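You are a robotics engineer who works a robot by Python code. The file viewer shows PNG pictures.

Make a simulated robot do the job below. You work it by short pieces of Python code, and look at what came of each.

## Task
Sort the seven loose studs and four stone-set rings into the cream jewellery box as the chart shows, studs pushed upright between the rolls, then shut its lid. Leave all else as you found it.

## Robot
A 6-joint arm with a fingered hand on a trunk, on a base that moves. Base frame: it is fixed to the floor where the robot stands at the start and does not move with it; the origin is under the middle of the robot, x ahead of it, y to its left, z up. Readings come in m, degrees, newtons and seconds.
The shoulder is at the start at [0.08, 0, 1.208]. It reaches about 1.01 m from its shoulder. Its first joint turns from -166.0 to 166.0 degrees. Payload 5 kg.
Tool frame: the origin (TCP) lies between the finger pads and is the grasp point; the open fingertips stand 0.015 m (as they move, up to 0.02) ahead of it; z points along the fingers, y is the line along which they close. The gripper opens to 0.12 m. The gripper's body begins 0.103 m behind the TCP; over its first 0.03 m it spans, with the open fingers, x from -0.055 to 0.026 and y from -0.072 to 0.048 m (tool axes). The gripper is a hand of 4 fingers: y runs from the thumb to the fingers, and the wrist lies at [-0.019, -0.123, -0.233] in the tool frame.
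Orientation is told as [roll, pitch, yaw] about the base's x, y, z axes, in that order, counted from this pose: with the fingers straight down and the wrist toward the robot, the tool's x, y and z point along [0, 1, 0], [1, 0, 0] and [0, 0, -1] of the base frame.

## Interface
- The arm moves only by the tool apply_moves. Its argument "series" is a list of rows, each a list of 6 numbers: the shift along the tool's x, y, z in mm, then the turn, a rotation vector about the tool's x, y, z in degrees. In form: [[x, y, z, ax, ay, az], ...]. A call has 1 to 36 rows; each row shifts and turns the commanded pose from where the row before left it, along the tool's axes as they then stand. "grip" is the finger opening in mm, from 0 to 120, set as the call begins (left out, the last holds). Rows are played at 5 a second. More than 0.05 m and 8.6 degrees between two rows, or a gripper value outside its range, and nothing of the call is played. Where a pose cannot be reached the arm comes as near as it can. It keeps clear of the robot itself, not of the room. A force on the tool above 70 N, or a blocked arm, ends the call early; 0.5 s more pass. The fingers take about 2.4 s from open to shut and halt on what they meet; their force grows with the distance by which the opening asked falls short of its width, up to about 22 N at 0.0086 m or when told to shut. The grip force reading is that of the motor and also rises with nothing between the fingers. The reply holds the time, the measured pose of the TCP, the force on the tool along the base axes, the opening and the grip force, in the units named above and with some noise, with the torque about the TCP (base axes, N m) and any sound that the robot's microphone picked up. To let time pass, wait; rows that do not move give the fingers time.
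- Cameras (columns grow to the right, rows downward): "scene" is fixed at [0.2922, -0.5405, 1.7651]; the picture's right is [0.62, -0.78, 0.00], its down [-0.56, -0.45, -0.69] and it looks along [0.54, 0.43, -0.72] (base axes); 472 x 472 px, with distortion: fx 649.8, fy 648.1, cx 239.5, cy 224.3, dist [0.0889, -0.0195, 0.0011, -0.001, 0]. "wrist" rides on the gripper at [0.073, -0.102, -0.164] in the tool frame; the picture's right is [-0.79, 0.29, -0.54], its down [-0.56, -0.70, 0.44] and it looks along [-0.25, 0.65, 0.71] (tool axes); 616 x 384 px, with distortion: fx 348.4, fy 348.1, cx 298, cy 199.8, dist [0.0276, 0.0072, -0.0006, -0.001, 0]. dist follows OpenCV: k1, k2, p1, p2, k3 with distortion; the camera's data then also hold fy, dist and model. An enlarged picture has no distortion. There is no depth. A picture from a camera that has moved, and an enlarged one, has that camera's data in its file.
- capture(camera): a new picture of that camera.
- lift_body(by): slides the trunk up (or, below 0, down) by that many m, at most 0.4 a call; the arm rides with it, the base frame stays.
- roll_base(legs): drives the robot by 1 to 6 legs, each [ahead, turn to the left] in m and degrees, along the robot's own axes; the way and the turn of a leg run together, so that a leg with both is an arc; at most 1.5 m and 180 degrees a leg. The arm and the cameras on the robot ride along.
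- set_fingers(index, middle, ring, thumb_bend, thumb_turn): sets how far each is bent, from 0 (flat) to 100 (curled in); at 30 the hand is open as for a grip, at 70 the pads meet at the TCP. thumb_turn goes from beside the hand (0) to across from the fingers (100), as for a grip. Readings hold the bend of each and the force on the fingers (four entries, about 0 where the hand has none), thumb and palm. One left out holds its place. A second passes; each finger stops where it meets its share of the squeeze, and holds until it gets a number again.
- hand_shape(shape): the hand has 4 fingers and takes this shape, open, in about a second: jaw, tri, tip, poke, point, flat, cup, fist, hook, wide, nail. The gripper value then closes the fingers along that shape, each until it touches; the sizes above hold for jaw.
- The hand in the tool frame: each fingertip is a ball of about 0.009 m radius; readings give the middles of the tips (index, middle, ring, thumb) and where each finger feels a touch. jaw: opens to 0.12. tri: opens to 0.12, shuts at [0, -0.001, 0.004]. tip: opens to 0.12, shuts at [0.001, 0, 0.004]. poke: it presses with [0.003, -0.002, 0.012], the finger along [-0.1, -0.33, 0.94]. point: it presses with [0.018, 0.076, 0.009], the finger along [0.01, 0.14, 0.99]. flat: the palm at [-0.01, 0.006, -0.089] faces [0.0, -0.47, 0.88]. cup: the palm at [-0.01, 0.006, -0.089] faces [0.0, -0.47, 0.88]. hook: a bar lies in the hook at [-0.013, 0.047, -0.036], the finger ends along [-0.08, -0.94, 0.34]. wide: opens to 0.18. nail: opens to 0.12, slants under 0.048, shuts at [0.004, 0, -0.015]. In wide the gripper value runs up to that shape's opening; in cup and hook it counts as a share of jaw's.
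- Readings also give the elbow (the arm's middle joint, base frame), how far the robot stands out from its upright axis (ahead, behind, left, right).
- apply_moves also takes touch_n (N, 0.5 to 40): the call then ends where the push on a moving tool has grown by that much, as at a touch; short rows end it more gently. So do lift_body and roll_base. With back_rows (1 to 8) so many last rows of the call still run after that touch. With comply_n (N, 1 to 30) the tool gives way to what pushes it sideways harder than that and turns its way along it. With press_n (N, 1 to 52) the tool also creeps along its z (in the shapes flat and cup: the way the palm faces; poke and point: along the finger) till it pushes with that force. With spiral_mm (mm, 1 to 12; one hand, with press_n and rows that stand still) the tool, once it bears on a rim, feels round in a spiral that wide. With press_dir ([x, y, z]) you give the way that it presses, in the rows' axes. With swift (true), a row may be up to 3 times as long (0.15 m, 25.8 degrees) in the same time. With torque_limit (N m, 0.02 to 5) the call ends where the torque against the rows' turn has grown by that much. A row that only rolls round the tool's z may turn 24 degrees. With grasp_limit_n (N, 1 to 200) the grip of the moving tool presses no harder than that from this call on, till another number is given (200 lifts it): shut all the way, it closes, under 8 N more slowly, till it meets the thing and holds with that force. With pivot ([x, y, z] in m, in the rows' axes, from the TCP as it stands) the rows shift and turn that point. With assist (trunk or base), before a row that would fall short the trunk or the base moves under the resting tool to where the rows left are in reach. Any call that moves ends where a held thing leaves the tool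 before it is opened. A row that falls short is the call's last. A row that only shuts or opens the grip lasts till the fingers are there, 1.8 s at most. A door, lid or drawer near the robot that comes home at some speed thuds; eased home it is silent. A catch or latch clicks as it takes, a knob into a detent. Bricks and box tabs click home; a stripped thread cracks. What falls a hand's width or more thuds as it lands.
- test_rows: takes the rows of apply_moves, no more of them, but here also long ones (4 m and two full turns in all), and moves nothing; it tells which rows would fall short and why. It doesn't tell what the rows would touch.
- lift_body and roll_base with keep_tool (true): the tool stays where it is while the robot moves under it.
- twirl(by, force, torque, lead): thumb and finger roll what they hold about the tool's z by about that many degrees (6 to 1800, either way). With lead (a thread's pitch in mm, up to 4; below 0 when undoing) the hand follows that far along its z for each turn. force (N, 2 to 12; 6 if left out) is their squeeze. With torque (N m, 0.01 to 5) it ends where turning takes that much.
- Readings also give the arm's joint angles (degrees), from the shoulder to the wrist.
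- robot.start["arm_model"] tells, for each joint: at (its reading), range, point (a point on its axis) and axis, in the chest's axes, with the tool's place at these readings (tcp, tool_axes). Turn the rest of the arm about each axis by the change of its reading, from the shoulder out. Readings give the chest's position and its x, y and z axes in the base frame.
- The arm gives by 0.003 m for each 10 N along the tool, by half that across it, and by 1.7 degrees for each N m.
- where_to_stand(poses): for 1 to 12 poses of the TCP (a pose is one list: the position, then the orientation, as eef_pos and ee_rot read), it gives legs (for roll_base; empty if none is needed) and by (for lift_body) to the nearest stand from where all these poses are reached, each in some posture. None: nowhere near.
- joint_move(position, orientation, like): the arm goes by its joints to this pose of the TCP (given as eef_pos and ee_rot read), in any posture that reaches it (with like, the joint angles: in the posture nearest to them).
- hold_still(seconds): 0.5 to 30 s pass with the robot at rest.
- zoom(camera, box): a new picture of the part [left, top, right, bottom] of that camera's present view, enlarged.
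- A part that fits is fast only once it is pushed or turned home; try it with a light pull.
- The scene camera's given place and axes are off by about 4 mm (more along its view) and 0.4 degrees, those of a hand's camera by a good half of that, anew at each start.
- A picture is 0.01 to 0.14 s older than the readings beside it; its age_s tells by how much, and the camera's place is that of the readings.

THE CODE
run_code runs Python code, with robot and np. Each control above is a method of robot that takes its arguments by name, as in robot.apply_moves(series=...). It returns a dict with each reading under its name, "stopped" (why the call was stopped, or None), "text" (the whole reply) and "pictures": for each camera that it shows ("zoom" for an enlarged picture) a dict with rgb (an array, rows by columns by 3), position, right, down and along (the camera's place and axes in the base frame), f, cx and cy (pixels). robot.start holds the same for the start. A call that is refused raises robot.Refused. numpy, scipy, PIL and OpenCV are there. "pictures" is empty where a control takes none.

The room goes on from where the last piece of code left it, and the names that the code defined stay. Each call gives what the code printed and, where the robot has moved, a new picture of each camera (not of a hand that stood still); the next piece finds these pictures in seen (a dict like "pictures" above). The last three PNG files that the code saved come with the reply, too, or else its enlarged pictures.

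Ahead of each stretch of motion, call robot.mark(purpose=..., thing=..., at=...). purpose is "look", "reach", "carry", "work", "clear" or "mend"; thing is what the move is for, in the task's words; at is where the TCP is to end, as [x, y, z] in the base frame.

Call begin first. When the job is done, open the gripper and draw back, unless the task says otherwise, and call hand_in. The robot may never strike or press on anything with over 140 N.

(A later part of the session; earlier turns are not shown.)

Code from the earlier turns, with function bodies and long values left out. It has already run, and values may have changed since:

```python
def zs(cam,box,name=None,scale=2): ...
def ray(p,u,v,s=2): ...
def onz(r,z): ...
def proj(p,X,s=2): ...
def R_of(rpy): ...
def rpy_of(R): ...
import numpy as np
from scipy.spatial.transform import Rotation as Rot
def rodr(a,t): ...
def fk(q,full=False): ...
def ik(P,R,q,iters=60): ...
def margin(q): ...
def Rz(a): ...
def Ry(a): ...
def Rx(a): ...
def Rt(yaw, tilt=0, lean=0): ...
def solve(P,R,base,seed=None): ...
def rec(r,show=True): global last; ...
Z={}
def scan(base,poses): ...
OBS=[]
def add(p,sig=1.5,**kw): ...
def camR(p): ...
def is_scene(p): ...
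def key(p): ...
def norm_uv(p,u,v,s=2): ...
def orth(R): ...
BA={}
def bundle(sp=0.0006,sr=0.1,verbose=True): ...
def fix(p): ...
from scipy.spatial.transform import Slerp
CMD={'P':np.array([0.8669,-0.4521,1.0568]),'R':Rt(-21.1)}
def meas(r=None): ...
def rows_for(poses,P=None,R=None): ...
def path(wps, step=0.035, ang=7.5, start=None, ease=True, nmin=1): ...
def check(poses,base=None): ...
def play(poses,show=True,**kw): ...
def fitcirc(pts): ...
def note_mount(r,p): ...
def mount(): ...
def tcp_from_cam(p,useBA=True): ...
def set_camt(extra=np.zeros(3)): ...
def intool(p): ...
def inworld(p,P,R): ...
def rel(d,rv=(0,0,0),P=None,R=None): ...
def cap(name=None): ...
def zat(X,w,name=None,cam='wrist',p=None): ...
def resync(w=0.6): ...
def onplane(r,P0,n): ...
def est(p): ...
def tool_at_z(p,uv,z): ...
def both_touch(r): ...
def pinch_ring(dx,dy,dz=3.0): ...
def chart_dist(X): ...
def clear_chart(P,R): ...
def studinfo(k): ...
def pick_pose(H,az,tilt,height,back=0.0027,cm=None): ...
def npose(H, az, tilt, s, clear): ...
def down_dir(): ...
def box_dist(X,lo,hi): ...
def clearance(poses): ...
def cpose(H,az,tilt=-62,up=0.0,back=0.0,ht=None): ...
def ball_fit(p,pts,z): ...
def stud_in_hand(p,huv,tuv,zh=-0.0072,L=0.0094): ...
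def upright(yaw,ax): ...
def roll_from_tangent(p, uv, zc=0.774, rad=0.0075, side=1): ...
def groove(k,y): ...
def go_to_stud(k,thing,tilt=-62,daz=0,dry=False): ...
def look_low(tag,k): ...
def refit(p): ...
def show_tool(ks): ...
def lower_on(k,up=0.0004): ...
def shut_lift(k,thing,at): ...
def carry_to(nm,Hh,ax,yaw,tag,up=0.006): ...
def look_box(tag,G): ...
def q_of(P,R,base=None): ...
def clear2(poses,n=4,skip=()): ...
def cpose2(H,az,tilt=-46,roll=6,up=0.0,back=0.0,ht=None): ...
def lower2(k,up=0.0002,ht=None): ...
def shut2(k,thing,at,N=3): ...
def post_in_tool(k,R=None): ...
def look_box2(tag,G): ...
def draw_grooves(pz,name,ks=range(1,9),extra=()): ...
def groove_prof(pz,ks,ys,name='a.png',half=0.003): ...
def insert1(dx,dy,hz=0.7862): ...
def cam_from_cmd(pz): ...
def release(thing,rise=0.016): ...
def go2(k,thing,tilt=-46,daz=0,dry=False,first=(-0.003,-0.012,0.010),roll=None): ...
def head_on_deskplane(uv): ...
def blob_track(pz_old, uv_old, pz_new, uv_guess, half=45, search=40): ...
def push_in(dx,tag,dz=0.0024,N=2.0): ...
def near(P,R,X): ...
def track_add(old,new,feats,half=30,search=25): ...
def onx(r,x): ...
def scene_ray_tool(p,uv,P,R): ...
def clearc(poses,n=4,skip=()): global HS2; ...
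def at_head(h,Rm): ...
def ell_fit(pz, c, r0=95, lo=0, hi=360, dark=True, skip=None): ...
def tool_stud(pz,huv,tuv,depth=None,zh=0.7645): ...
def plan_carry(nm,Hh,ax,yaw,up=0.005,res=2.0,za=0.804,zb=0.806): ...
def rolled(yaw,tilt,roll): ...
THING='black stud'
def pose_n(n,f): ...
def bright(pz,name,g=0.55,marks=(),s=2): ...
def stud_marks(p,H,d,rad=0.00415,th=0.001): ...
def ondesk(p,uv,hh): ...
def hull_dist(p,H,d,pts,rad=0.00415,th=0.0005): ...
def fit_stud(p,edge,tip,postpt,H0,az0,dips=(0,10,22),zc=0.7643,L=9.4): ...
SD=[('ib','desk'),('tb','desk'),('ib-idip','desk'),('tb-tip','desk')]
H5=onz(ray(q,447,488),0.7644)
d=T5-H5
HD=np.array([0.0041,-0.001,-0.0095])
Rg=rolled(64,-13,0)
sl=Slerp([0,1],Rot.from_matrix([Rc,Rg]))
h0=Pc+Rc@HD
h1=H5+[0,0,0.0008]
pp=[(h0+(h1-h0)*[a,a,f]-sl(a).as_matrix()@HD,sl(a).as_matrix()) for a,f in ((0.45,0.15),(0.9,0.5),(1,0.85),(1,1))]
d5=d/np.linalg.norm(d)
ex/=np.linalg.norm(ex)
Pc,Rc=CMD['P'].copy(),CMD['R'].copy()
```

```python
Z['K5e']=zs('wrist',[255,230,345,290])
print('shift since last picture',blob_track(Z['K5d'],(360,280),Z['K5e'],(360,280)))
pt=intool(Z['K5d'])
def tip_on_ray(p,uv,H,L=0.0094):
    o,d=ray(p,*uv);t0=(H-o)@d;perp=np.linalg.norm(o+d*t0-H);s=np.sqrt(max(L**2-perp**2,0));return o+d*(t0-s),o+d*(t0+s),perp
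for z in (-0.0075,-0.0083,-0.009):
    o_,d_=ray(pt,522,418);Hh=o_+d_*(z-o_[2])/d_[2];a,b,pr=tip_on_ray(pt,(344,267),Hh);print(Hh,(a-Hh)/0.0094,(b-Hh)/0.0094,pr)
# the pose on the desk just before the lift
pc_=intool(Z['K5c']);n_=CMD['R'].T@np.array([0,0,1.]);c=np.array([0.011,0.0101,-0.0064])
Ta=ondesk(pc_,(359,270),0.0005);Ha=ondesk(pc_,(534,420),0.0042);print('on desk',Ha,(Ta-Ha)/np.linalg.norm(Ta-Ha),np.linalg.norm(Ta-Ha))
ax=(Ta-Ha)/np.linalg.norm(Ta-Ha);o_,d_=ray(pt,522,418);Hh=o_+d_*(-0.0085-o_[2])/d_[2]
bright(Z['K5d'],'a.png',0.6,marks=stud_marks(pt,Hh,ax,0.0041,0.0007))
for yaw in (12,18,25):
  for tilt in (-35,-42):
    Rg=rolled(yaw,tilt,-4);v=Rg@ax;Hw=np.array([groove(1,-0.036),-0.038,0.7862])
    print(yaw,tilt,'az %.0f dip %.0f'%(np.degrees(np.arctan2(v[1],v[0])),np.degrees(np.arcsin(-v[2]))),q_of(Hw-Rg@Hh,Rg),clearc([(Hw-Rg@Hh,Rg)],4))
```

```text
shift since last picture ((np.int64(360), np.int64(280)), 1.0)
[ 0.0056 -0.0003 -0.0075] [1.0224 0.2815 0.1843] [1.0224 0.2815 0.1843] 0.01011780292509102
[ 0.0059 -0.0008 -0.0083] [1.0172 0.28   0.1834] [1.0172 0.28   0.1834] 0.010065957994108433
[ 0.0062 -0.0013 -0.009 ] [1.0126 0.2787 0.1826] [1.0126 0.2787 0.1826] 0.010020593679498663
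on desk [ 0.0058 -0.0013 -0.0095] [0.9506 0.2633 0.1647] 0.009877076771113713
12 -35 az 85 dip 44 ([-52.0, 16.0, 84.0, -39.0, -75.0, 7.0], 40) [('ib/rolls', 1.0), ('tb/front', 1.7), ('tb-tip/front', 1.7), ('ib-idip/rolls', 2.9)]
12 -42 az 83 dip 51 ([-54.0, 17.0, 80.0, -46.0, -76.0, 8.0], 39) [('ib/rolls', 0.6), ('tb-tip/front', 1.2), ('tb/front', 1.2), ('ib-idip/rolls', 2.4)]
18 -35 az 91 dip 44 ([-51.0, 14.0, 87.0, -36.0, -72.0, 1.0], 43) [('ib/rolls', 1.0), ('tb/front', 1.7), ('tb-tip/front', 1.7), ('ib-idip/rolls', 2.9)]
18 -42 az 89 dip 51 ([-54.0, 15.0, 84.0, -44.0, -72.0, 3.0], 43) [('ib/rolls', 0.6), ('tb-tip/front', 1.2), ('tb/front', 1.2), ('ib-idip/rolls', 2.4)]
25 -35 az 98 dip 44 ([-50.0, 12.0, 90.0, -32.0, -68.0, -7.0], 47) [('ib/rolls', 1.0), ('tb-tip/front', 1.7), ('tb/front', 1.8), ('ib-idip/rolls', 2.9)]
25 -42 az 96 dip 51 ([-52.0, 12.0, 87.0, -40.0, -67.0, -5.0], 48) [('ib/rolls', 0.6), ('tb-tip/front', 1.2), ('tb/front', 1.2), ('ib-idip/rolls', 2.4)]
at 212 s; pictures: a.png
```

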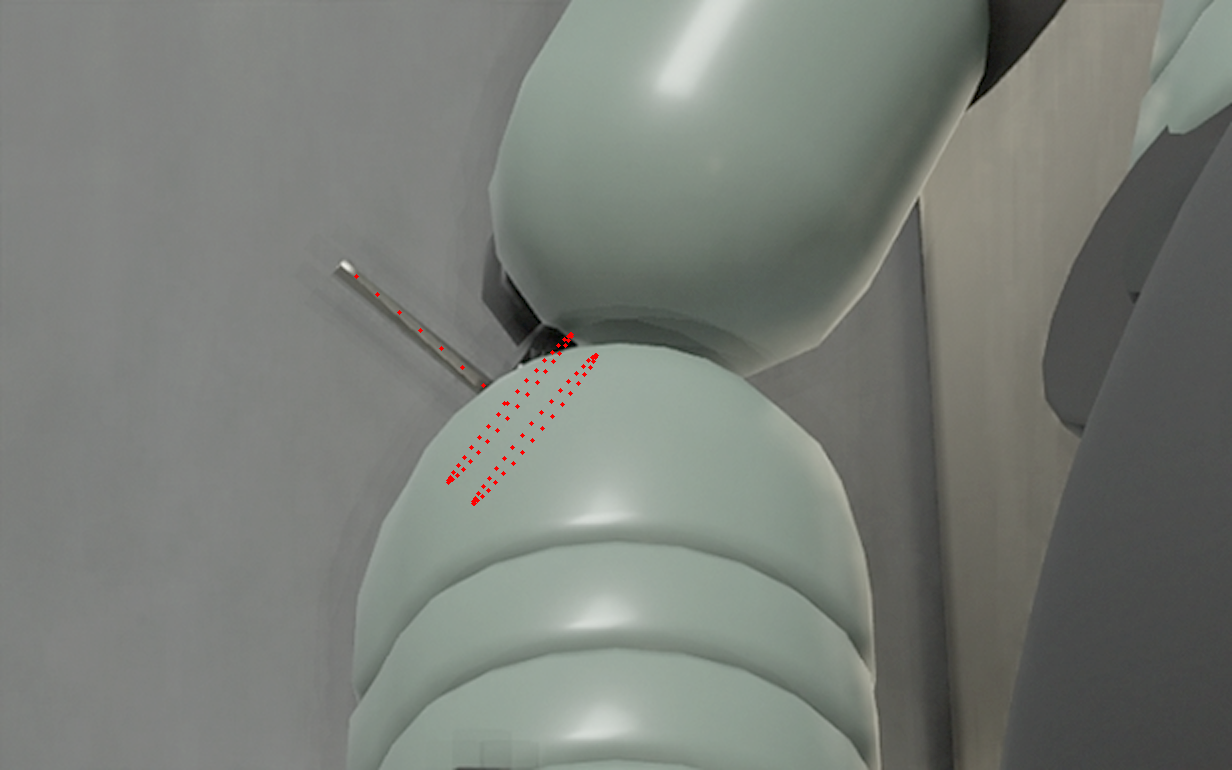

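```python
o_,d_=ray(pt,511,407);Hh=o_+d_*(-0.0085-o_[2])/d_[2];print(Hh)
resync(0.6)
Pc,Rc=CMD['P'].copy(),CMD['R'].copy();h0=Pc+Rc@Hh
Rg=rolled(20,-39,-4);G=np.array([groove(1,-0.036),-0.036,0.7805]);h1=np.array([G[0],-0.0385,0.7925])
sl=Slerp([0,1],Rot.from_matrix([Rc,Rg]));print(np.degrees(Rot.from_matrix(Rc.T@Rg).magnitude()),h0)
pp=[]
for a,z,f in ((0,0.785,0.0),(0.06,0.797,0.08),(0.38,0.801,0.22),(0.76,0.801,0.37),(0.95,0.800,0.52),(1,0.798,0.67),(1,0.796,0.82),(1,0.7938,0.95),(1,0.7925,1)):
    hh=h0+(h1-h0)*a;hh[2]=z;r_=sl(f).as_matrix();pp.append((hh-r_@Hh,r_))
print(check(pp),clearc(pp,5),np.round(np.linalg.norm(np.array(rows_for(pp))[:,3:],axis=1),1))
r=play(pp);cap()
Z['K5f']=zs('wrist',[255,230,345,290]);bright(Z['K5f'],'a.png',0.7,marks=stud_marks(intool(Z['K5f']),Hh,ax,0.0041,0.0007))
Z['K5f_l']=zs('wrist',[130,110,440,384],'b.png')
Z['K5f_s']=zat(G+[0,0,0.006],40,'c.png',cam='scene')
```

```text
[ 0.0066 -0.0008 -0.0085]
49.998890849215904 [ 0.8995 -0.0361  0.7751]
('margin 40, max step 10', array([-52.,  14.,  87., -39., -71.,  -1.])) [('tb/front', 7.4), ('ib/rolls', 7.5), ('tb-tip/front', 8.2), ('ib-idip/rolls', 9.3), ('ib/front', 11.1)] [0.  4.  7.  7.5 7.5 7.5 7.5 6.5 2.5]
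t 214.3 rows 9 stop None pos [0.9687, -0.0477, 0.7905] err mm [-1.4  0.5  0.5] deg [-0.05 -0.44  0.01] F [0.0, 0.4, 0.4] open 0.0007 ff [2.2, 0.0, 0.0, 0.0, 2.1, 0.1] chest z 1.3523
  tips [0.0047, 0.0088, -0.0151] [0.0026, -0.0106, -0.0158] {'touch': [[0.0077, 0.0032, -0.0075], None, None, [0.007, -0.0055, -0.0063]], "joints allow a turn about the tool's z of": [90.0, -120.0], 'stops so far': 1}
at 214 s; pictures: scene, wrist, a.png, b.png, c.png
```

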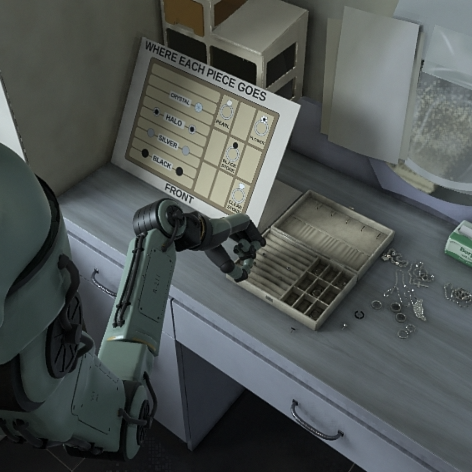

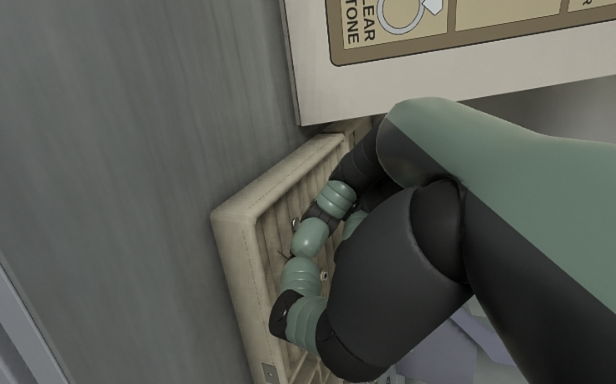

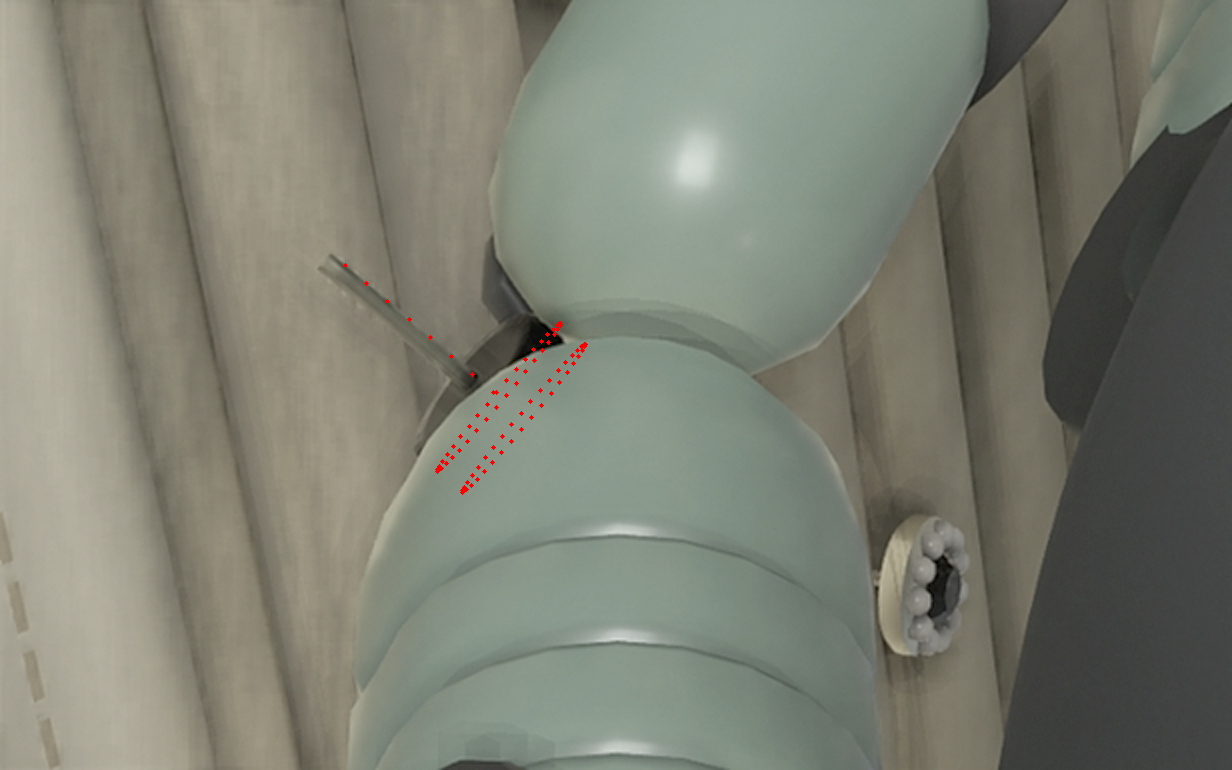

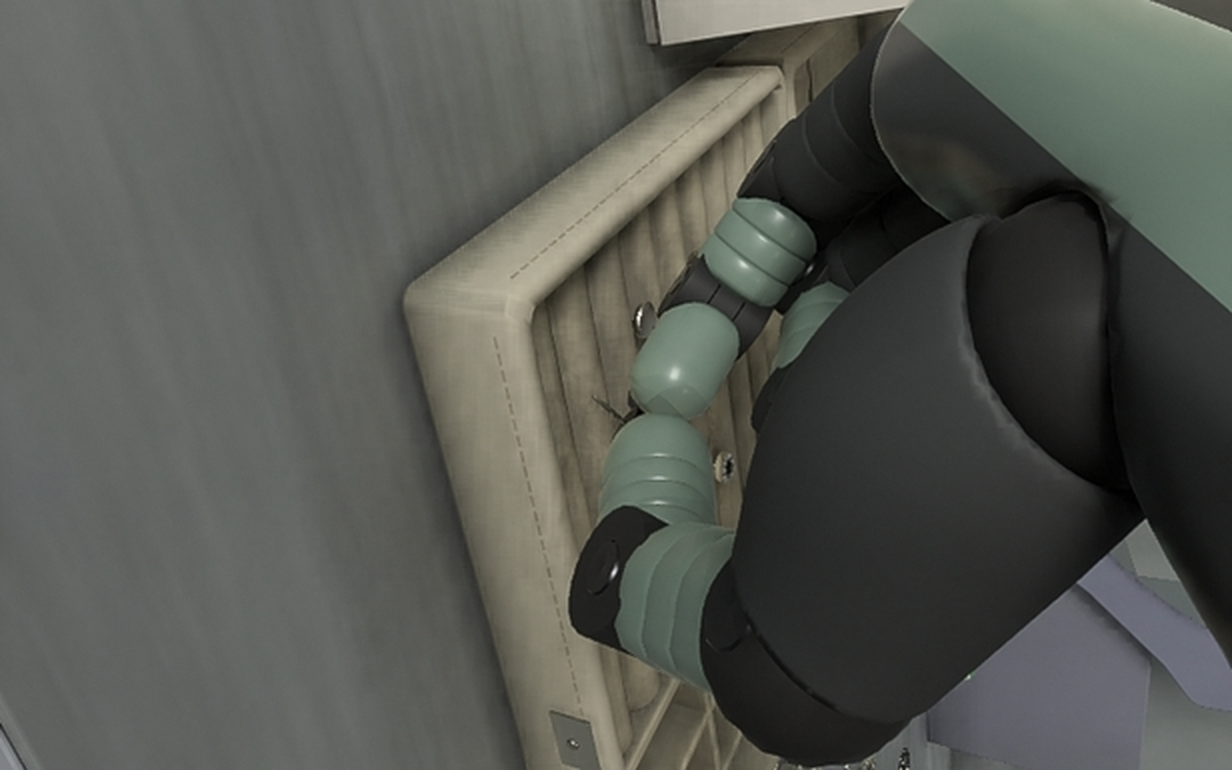

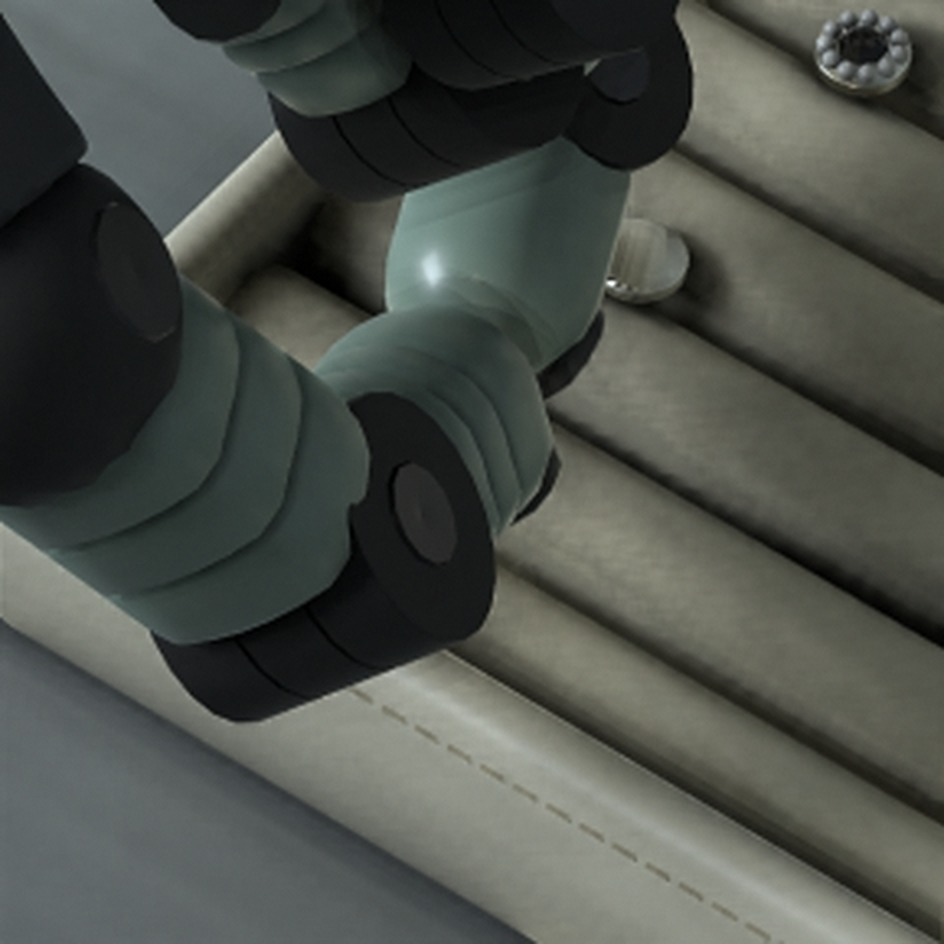

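```python
Z['K5f_2']=zs('wrist',[240,190,340,252],'a.png')
Z['K5f_3']=zs('wrist',[278,243,310,263]);bright(Z['K5f_3'],'b.png',0.6)
for nm in ('K5f','K5f_l','K5f_2'):
    p=fix(Z[nm]);print(nm,{f:tuple(np.round(proj(p,BA['X'][f])).astype(int)) for f in ('S3L','H5R','FLtop_in','BLtop_in','clasp','chartcorner','divfront')})
print({f:np.round(proj(fix(Z['K5f_s']),BA['X'][f])) for f in ('S3L','H5L')})
for f in ('FLtop_in','BLtop_in','clasp','S3L','H5R','chartcorner'): print(f,len([o for o in OBS if o[0]==f]))
```

```text
K5f {'S3L': (np.int64(572), np.int64(-103)), 'H5R': (np.int64(928), np.int64(565)), 'FLtop_in': (np.int64(61), np.int64(-118)), 'BLtop_in': (np.int64(1193), np.int64(-1158)), 'clasp': (np.int64(241), np.int64(1830)), 'chartcorner': (np.int64(597), np.int64(-1345)), 'divfront': (np.int64(481), np.int64(2010))}
K5f_l {'S3L': (np.int64(648), np.int64(316)), 'H5R': (np.int64(726), np.int64(463)), 'FLtop_in': (np.int64(535), np.int64(313)), 'BLtop_in': (np.int64(784), np.int64(84)), 'clasp': (np.int64(575), np.int64(741)), 'chartcorner': (np.int64(653), np.int64(43)), 'divfront': (np.int64(628), np.int64(780))}
K5f_2 {'S3L': (np.int64(698), np.int64(397)), 'H5R': (np.int64(1039), np.int64(1038)), 'FLtop_in': (np.int64(207), np.int64(382)), 'BLtop_in': (np.int64(1293), np.int64(-616)), 'clasp': (np.int64(379), np.int64(2252)), 'chartcorner': (np.int64(721), np.int64(-795)), 'divfront': (np.int64(609), np.int64(2425))}
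{'S3L': array([639., 260.]), 'H5L': array([862.,  56.])}
FLtop_in 7
BLtop_in 5
clasp 24
S3L 3
H5R 1
chartcorner 3
at 214 s; pictures: a.png, b.png
```

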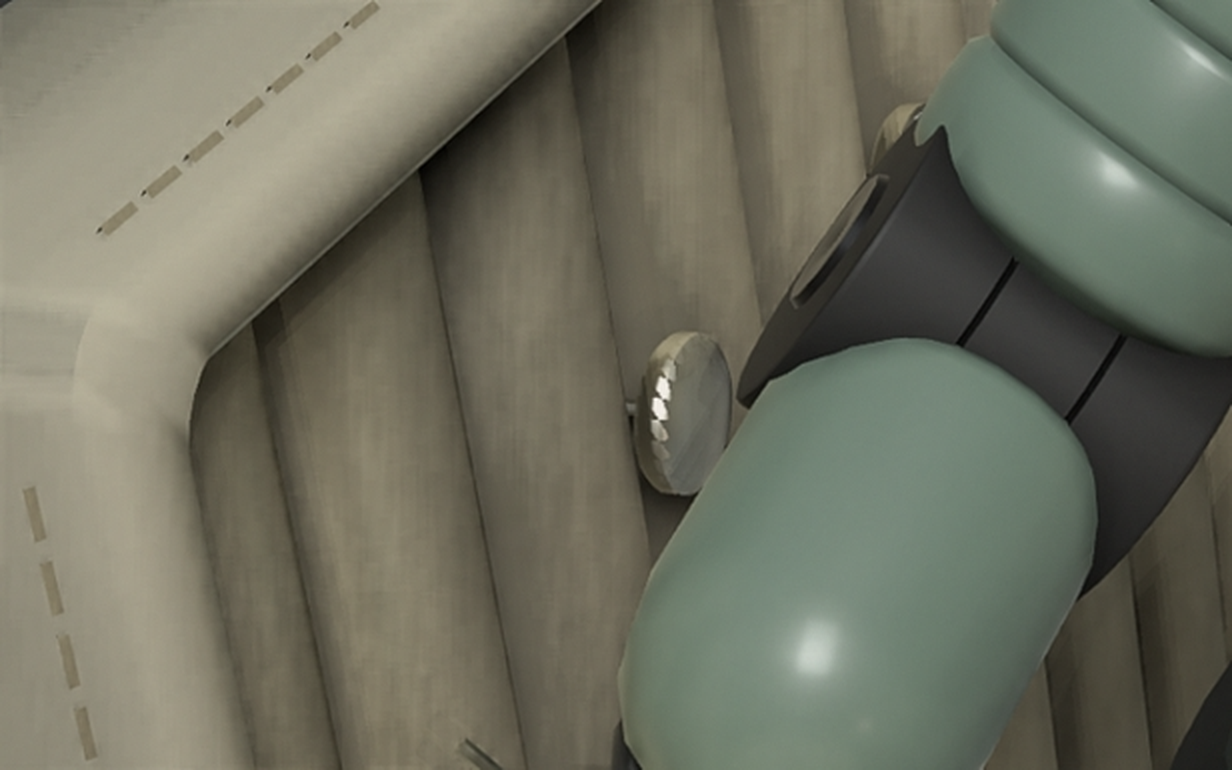

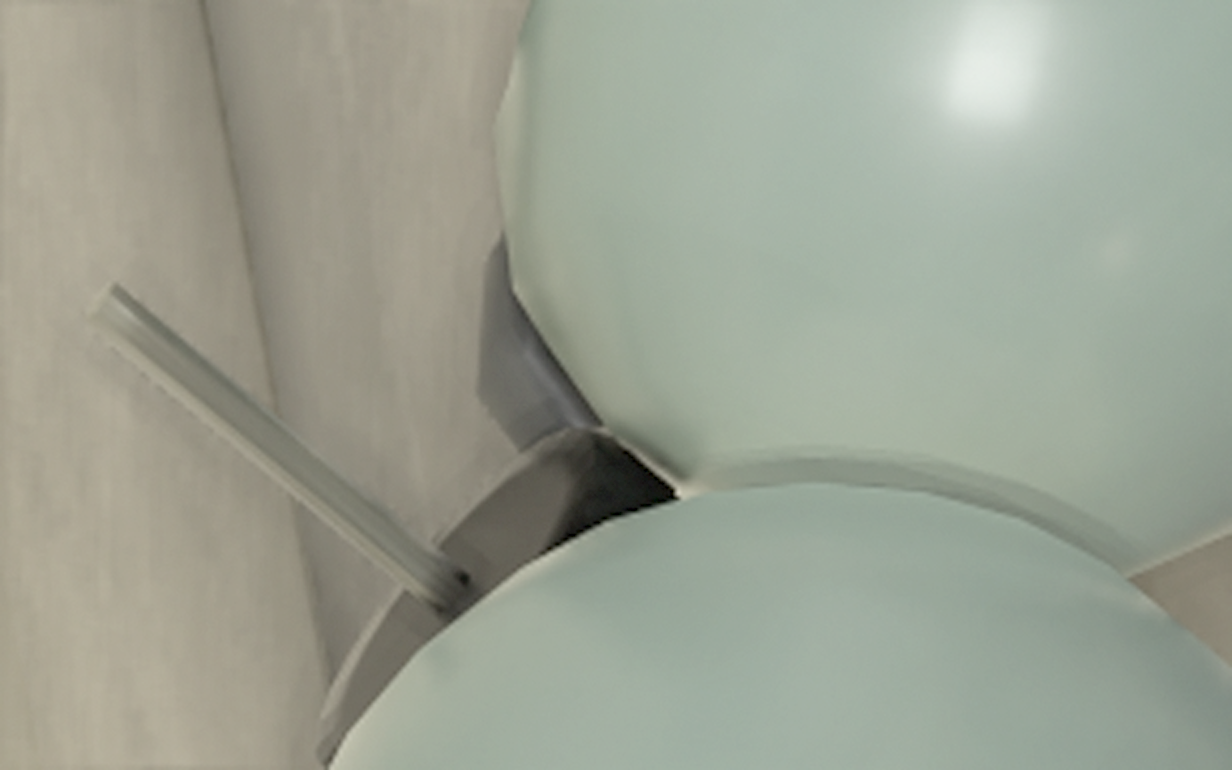

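```python
add(Z['K5f_2'],sig=3,S3L=(683,413));add(Z['K5f'],sig=3,H5R=(922,586));add(Z['K5f_2'],sig=8,FLtop_in=(197,385))
add(Z['K5f_l'],sig=1.5,clasp=(573,743));add(Z['K5f_l'],sig=3,BLtop_in=(780,84),chartcorner=(655,44))
add(Z['K5f_s'],sig=3,S3L=(642,260),H5L=(863,55))
P_old=CMD['P'].copy();refit(Z['K5f']);print('moved',CMD['P']-P_old,meas()[0])
for f in ('S3L','H5R','H5L'): print(f,BA['X'][f],groove(3 if f[0]=='S' else 5,BA['X'][f][1]))
pt=intool(Z['K5f']);o_,d_=ray(pt,483,394)
for z in (-0.0065,-0.0075,-0.0085):
    Hh=o_+d_*(z-o_[2])/d_[2];print(z,Hh,CMD['P']+CMD['R']@Hh)
Hh=o_+d_*(-0.0075-o_[2])/d_[2]
o2,d2=ray(pt,325,262);t0=(Hh-o2)@d2;Tt=o2+d2*(t0-0.0096*np.sin(np.radians(12)));ax=(Tt-Hh)/np.linalg.norm(Tt-Hh);print(ax,np.linalg.norm(Tt-Hh))
v=CMD['R']@ax;print('az %.0f dip %.0f'%(np.degrees(np.arctan2(v[1],v[0])),np.degrees(np.arcsin(-v[2]))),'tip',CMD['P']+CMD['R']@Tt,'groove',G)
bright(Z['K5f'],'a.png',0.7,marks=stud_marks(pt,Hh,ax,0.004,0.0007))
# roll silhouettes against the model
p=fix(Z['K5f'])
for uv in ((150,30),(215,330),(290,710)): print('roll 1 far side',roll_from_tangent(p,uv,zc=0.773,side=-1),roll_from_tangent(p,uv,zc=0.773,side=1),groove(1,-0.03)-0.00765)
for uv in ((347,30),(385,230)): print('roll 2 far side',roll_from_tangent(p,uv,zc=0.773,side=-1),roll_from_tangent(p,uv,zc=0.773,side=1),groove(2,-0.03)-0.00765)
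```

```text
['rms 0.5090308958681137']
pose [ 0.969  -0.0471  0.7901] [-39.2   3.5  20.2] noise [ 0.37 -0.31 -0.02  0.04  0.03  0.01]
moved [-0.0011  0.0011  0.0001] [ 0.9687 -0.0477  0.7905]
S3L [ 0.9962 -0.031   0.7811] 0.996494631329237
H5R [ 1.0272 -0.0933  0.7815] 1.027798709496306
H5L [ 1.0268 -0.0319  0.7812] 1.0271048323130574
-0.0065 [ 0.0072  0.0003 -0.0065] [ 0.966  -0.0379  0.7906]
-0.0075 [ 0.0076 -0.0003 -0.0075] [ 0.9651 -0.0372  0.7911]
-0.0085 [ 0.008  -0.001  -0.0085] [ 0.9642 -0.0366  0.7917]
[ 0.9912  0.1322 -0.0076] 0.009117250993971895
az 103 dip 39 tip [ 0.9634 -0.0303  0.7854] groove [ 0.966  -0.036   0.7805]
roll 1 far side [ 0.9846 -0.0304] [ 0.9586 -0.0193] 0.9582329999999999
roll 1 far side [ 0.9851 -0.0477] [ 0.9591 -0.0347] 0.9582329999999999
roll 1 far side [ 0.9852 -0.0708] [ 0.9591 -0.0552] 0.9582329999999999
roll 2 far side [ 1.0019 -0.0402] [ 0.9739 -0.0277] 0.9735329999999999
roll 2 far side [ 1.0021 -0.0525] [ 0.9742 -0.0386] 0.9735329999999999
at 214 s; pictures: a.png
```

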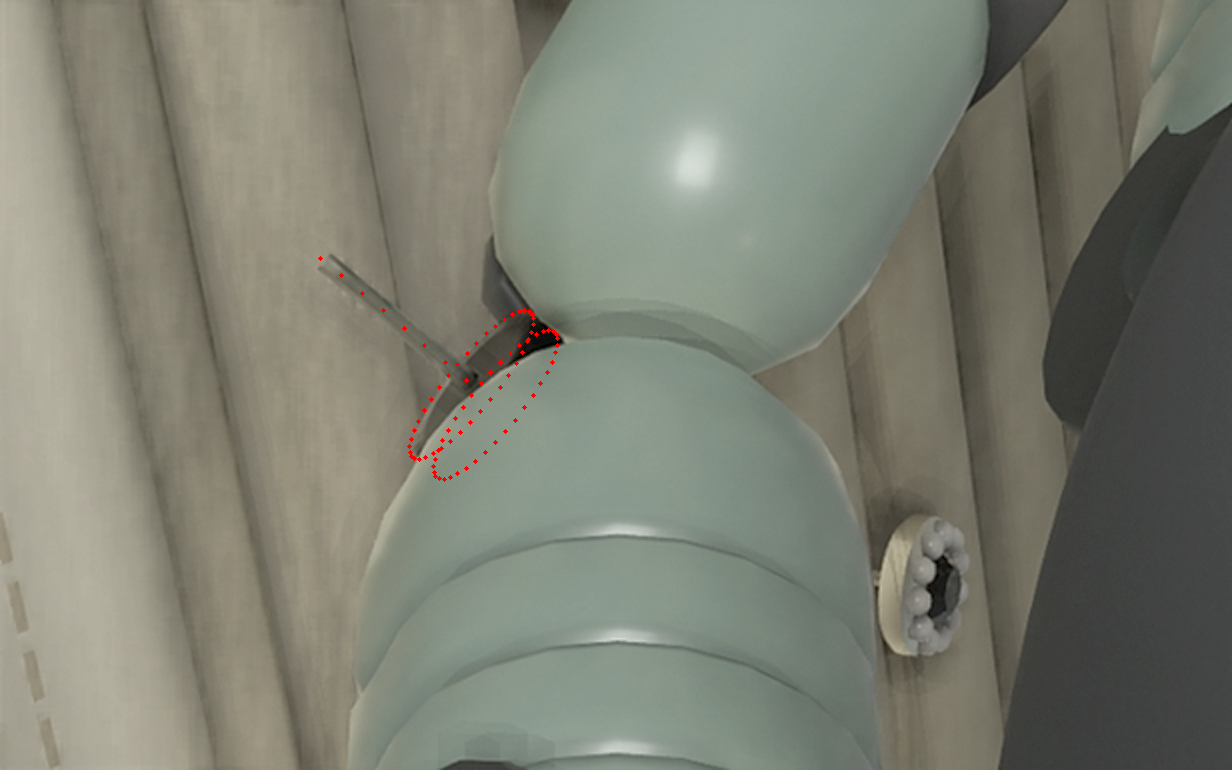

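```python
Hh=o_+d_*(-0.008-o_[2])/d_[2]
Pc,Rc=CMD['P'].copy(),CMD['R'].copy();h0=Pc+Rc@Hh
Rg=rolled(12,-44,-4.5);h1=np.array([0.9664,-0.0375,0.7847]);v=Rg@ax
print('az %.0f dip %.0f'%(np.degrees(np.arctan2(v[1],v[0])),np.degrees(np.arcsin(-v[2]))),'tip',h1+0.0094*v,clearc([(h1-Rg@Hh,Rg)],5))
sl=Slerp([0,1],Rot.from_matrix([Rc,Rg]))
pp=[(h0+(h1-h0)*[a,a,f]-sl(a).as_matrix()@Hh,sl(a).as_matrix()) for a,f in ((0.45,0.2),(0.9,0.55),(1,0.88),(1,1))]
robot.mark(purpose='work',thing=THING,at=[round(float(v),4) for v in pp[-1][0]])
r=play(pp);cap()
Z['K5g']=zs('wrist',[255,230,345,290]);bright(Z['K5g'],'a.png',0.7,marks=stud_marks(intool(Z['K5g']),Hh,ax,0.004,0.0007))
Z['K5g_l']=zs('wrist',[130,110,440,384],'b.png')
Z['K5g_2']=zs('wrist',[240,190,340,252],'c.png')
Z['K5g_s']=zat(G+[0,0,0.006],40,cam='scene')
for nm in ('K5g','K5g_l','K5g_2'):
    p=fix(Z[nm]);print(nm,{f:tuple(int(v) for v in np.round(proj(p,BA['X'][f]))) for f in ('S3L','H5R','FLtop_in','BLtop_in','clasp','chartcorner')})
```

```text
az 96 dip 44 tip [ 0.9657 -0.0307  0.7782] [('ib/rolls', 0.6), ('tb-tip/front', 1.3), ('tb/front', 1.7), ('ib-idip/rolls', 2.2), ('idip/rolls', 5.4)]
t 215.5 rows 4 stop None pos [0.971, -0.0479, 0.784] err mm [ 1.6  0.4 -0.3] deg [0.4  0.5  0.06] F [-1.3, -0.1, 0.5] open 0.0006 ff [2.0, 0.0, 0.1, 0.0, 2.4, 0.0] chest z 1.3523
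  tips [0.0047, 0.0088, -0.0151] [0.0026, -0.0106, -0.0158] {'touch': [[0.0061, 0.0032, -0.0068], None, None, [0.0071, -0.0054, -0.0061]], "joints allow a turn about the tool's z of": [60.0, -110.0], 'stops so far': 1}
K5g {'S3L': (647, -99), 'H5R': (970, 435), 'FLtop_in': (170, 94), 'BLtop_in': (1270, -1373), 'clasp': (325, 1773), 'chartcorner': (660, -1526)}
K5g_l {'S3L': (664, 317), 'H5R': (735, 434), 'FLtop_in': (559, 359), 'BLtop_in': (801, 37), 'clasp': (593, 729), 'chartcorner': (667, 3)}
K5g_2 {'S3L': (770, 401), 'H5R': (1079, 913), 'FLtop_in': (311, 586), 'BLtop_in': (1367, -822), 'clasp': (460, 2198), 'chartcorner': (782, -969)}
at 216 s; pictures: scene, wrist, a.png, b.png, c.png
```

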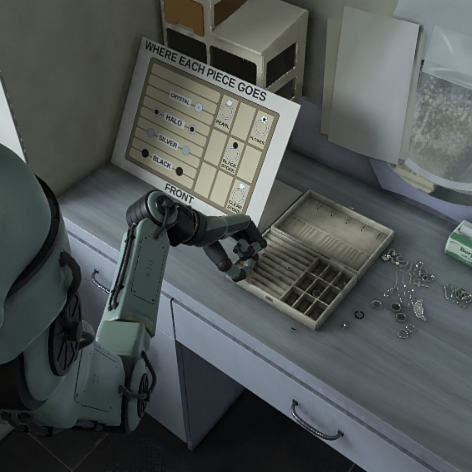

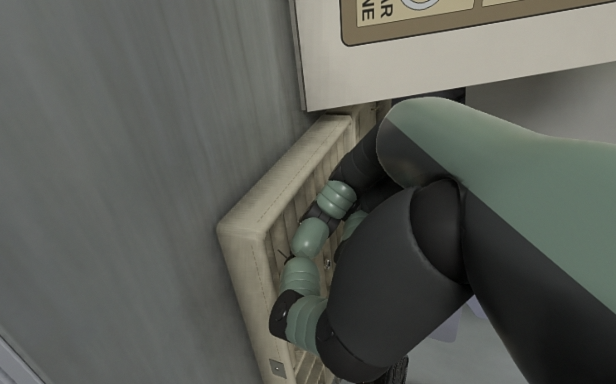

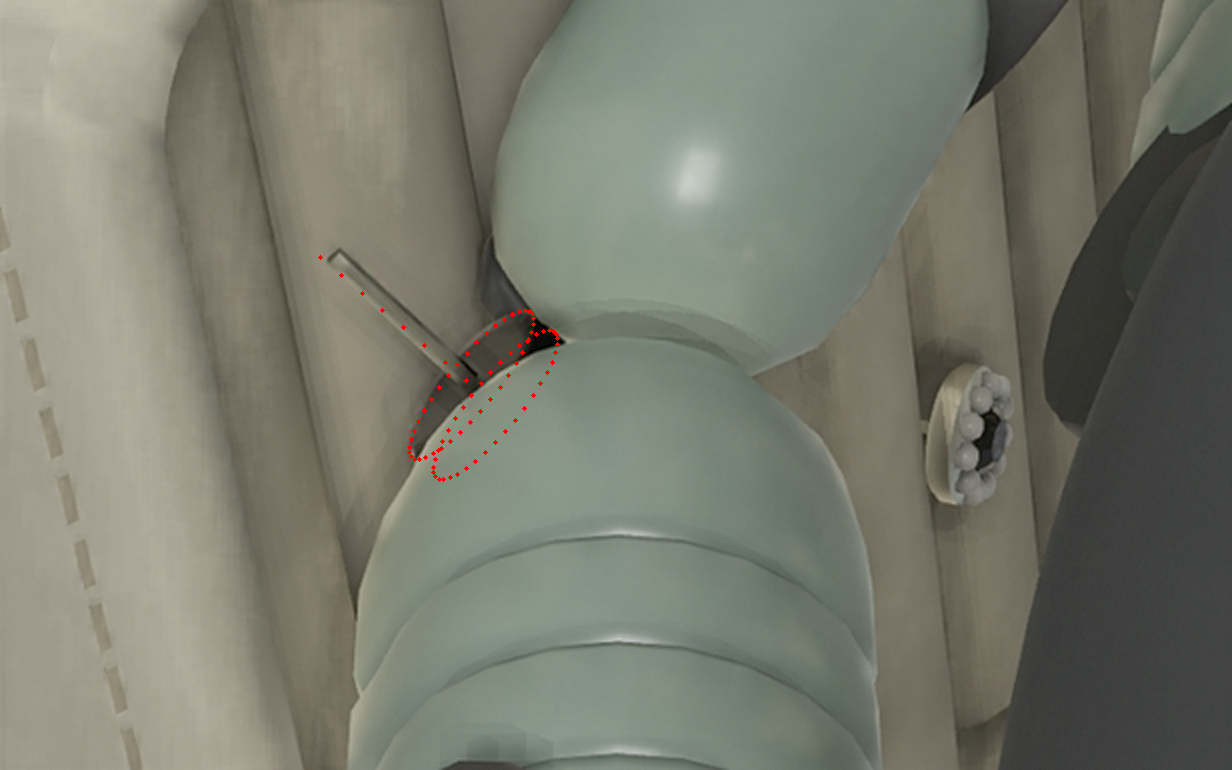

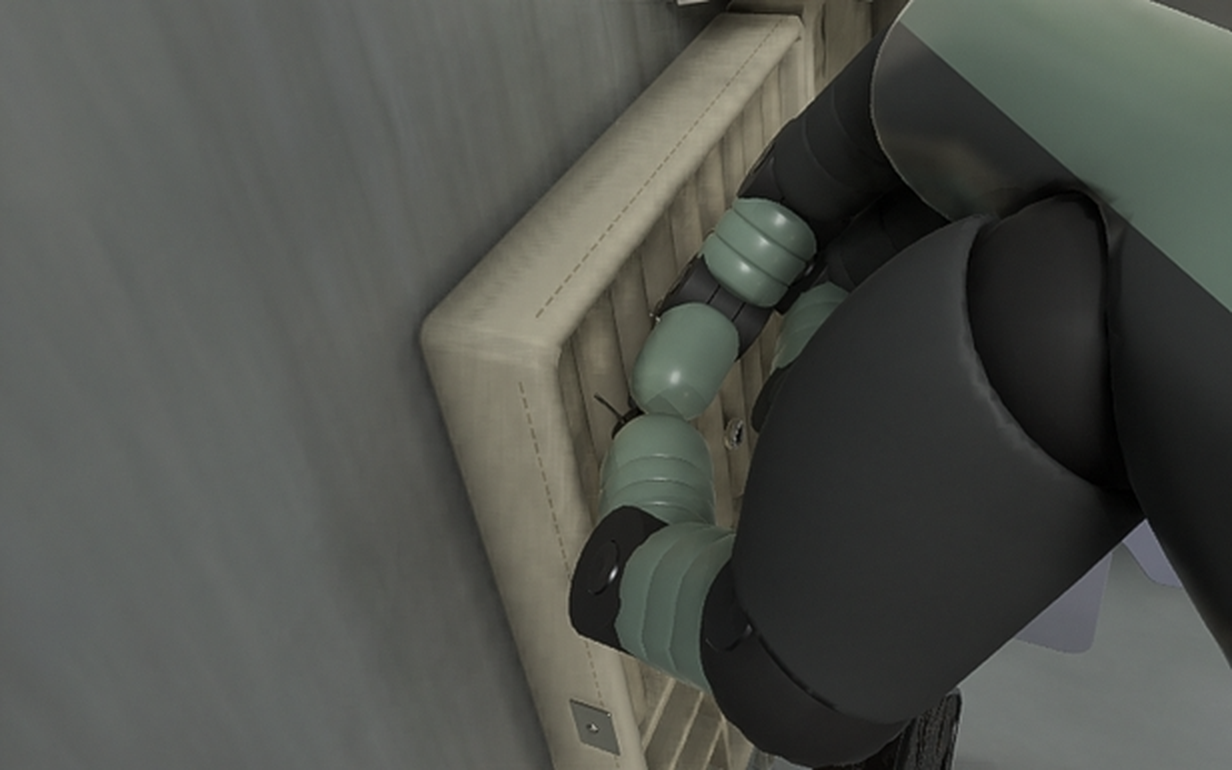

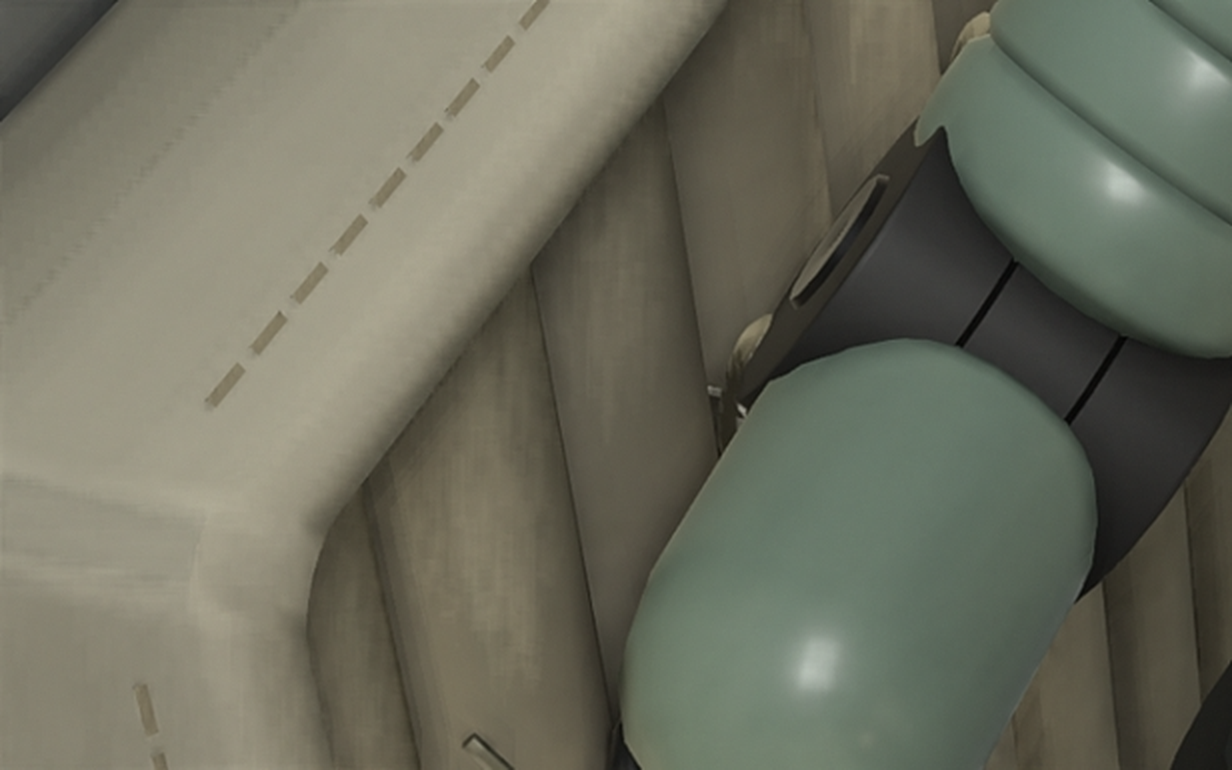

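```python
add(Z['K5g'],sig=3,H5R=(967,435));add(Z['K5g_2'],sig=8,FLtop_in=(313,585));add(Z['K5g_2'],sig=6,S3L=(764,394))
add(Z['K5g_l'],sig=1.5,clasp=(594,728));add(Z['K5g_l'],sig=3,BLtop_in=(800,36))
P_old=CMD['P'].copy();refit(Z['K5g']);print('moved',CMD['P']-P_old,meas()[0])
Z['K5g_3']=zs('wrist',[278,243,310,263]);bright(Z['K5g_3'],'a.png',0.6)
pt=intool(Z['K5g']);o_,d_=ray(pt,483,393);Hh=o_+d_*(-0.008-o_[2])/d_[2]
for ph in (12,18,24):
    o2,d2=ray(pt,334,256);t0=(Hh-o2)@d2;Tt=o2+d2*(t0-0.0094*np.sin(np.radians(ph)));ax_=(Tt-Hh)/np.linalg.norm(Tt-Hh)
    v=CMD['R']@ax_;Tw=CMD['P']+CMD['R']@Tt
    print(ph,round(np.linalg.norm(Tt-Hh)*1e3,1),'az %.0f dip %.0f'%(np.degrees(np.arctan2(v[1],v[0])),np.degrees(np.arcsin(-v[2]))),'head',CMD['P']+CMD['R']@Hh,'tip',Tw,'to roll 2',np.hypot(Tw[0]-0.9737,Tw[2]-0.773)-0.0075)
p=fix(Z['K5g'])
for uv in ((232,30),(290,290),(350,570)): print('roll 1',roll_from_tangent(p,uv,zc=0.773,side=1),groove(1,-0.03)-0.00765)
for uv in ((445,30),(478,210)): print('roll 2',roll_from_tangent(p,uv,zc=0.773,side=1),groove(2,-0.03)-0.00765)
bright(Z['K5g_s'],'b.png',0.7)
```

```text
['rms 0.5074028092199543']
pose [ 0.9708 -0.0472  0.7844] [-43.5   4.7  12. ] noise [ 0.02  0.08 -0.04  0.    0.02  0.02]
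moved [0.0015 0.0011 0.    ] [ 0.971  -0.0479  0.784 ]
12 8.9 az 93 dip 42 head [ 0.9679 -0.0364  0.7848] tip [ 0.9676 -0.0298  0.7789] to roll 2 0.0010030486956399878
18 9.2 az 98 dip 37 head [ 0.9679 -0.0364  0.7848] tip [ 0.967  -0.0292  0.7793] to roll 2 0.001723075709652468
24 9.5 az 101 dip 33 head [ 0.9679 -0.0364  0.7848] tip [ 0.9664 -0.0286  0.7797] to roll 2 0.0024204867615275558
roll 1 [ 0.9588 -0.014 ] 0.9582329999999999
roll 1 [ 0.9592 -0.0281] 0.9582329999999999
roll 1 [ 0.9594 -0.0445] 0.9582329999999999
roll 2 [ 0.975  -0.0261] 0.9735329999999999
roll 2 [ 0.9752 -0.0366] 0.9735329999999999
at 216 s; pictures: a.png, b.png
```

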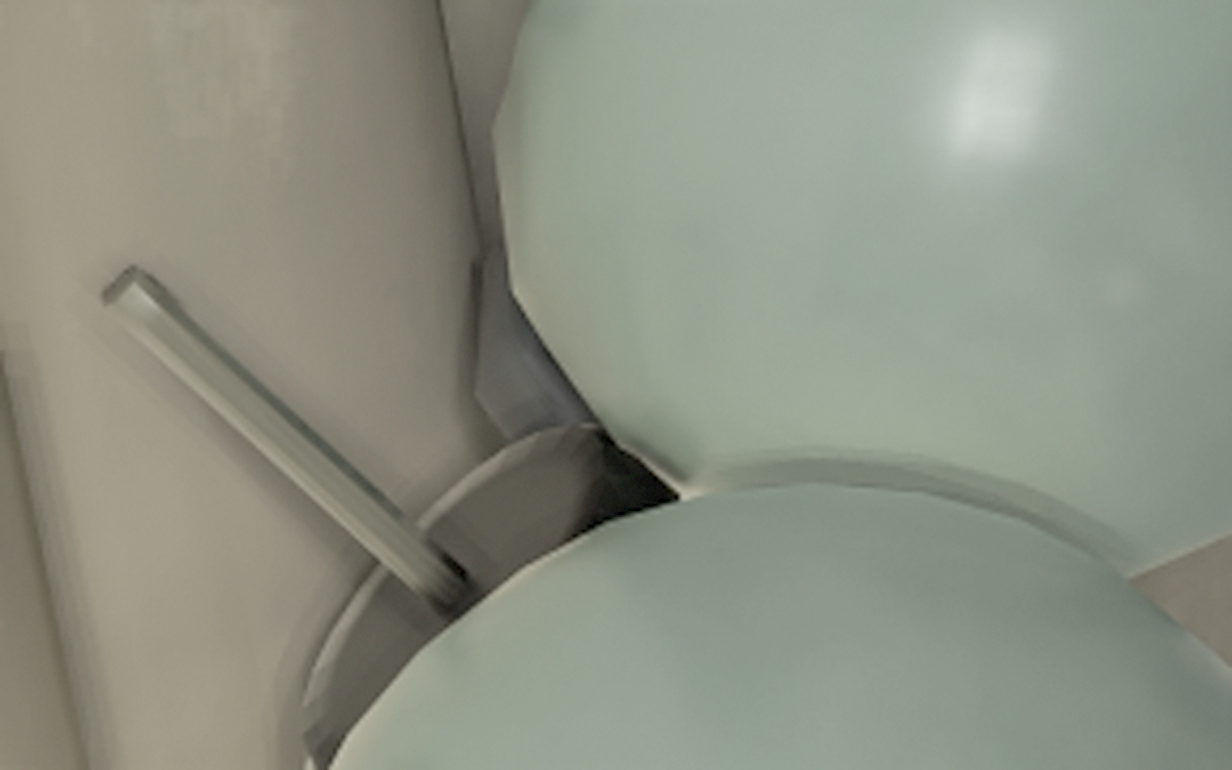

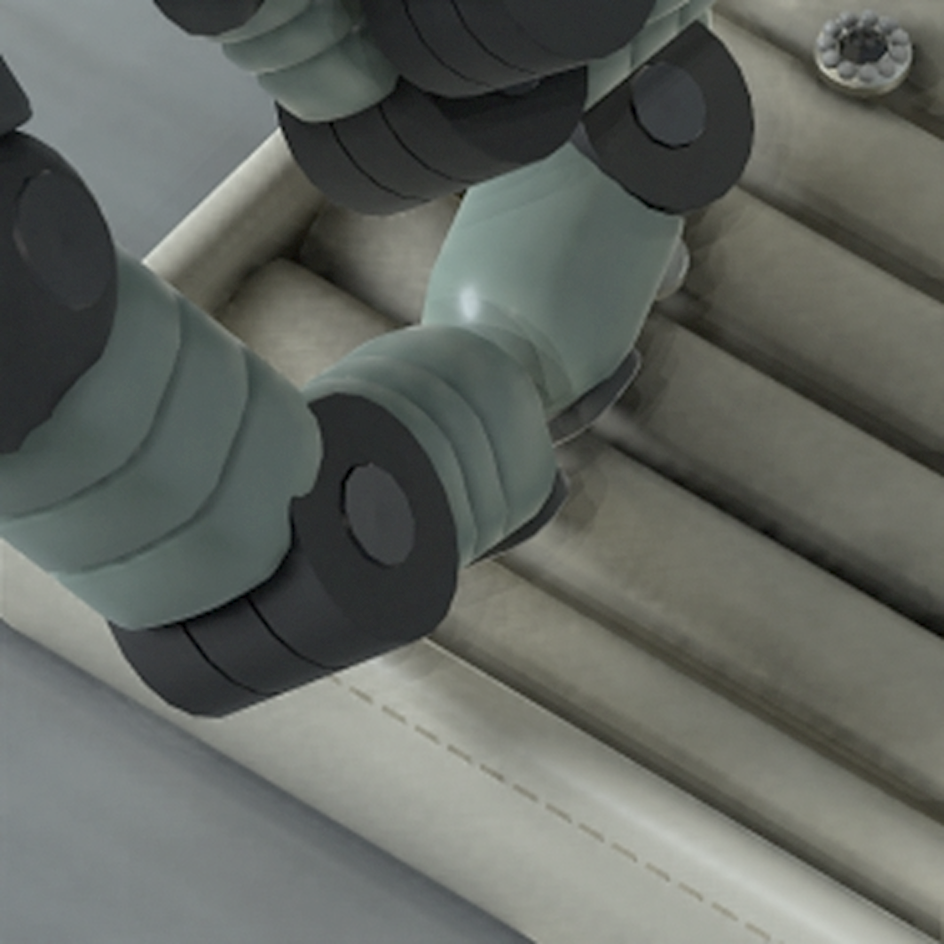

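```python
Pc,Rc=CMD['P'].copy(),CMD['R'].copy()
robot.mark(purpose='clear',thing=THING,at=[round(float(v),4) for v in Pc+[0,0,0.012]])
r=play([(Pc+[dx,0,dz],Rc) for dx,dz in ((-0.0006,-0.0003),(-0.0008,-0.0003),(-0.0008,0),(-0.0005,0.001),(0,0.005),(0,0.010))],grip=6);cap()
Z['K5h']=zs('wrist',[255,230,345,290]);bright(Z['K5h'],'a.png',0.7)
Z['K5h_s']=zat(G+[0,0,0.006],40,'b.png',cam='scene')
```

```text
t 217.8 rows 6 stop None pos [0.9706, -0.051, 0.7928] err mm [-0.2 -3.8 -1.6] deg [-0.06  0.23  0.2 ] F [0.0, 0.3, -0.9] open 0.0064 ff [0.0, 0.1, 0.1, 0.0, 0.1, 0.0] chest z 1.3523
  tips [0.0061, 0.013, -0.0143] [0.0028, -0.0141, -0.0164] {"joints allow a turn about the tool's z of": [60.0, -110.0], 'stops so far': 1}
at 218 s; pictures: scene, wrist, a.png, b.png
```

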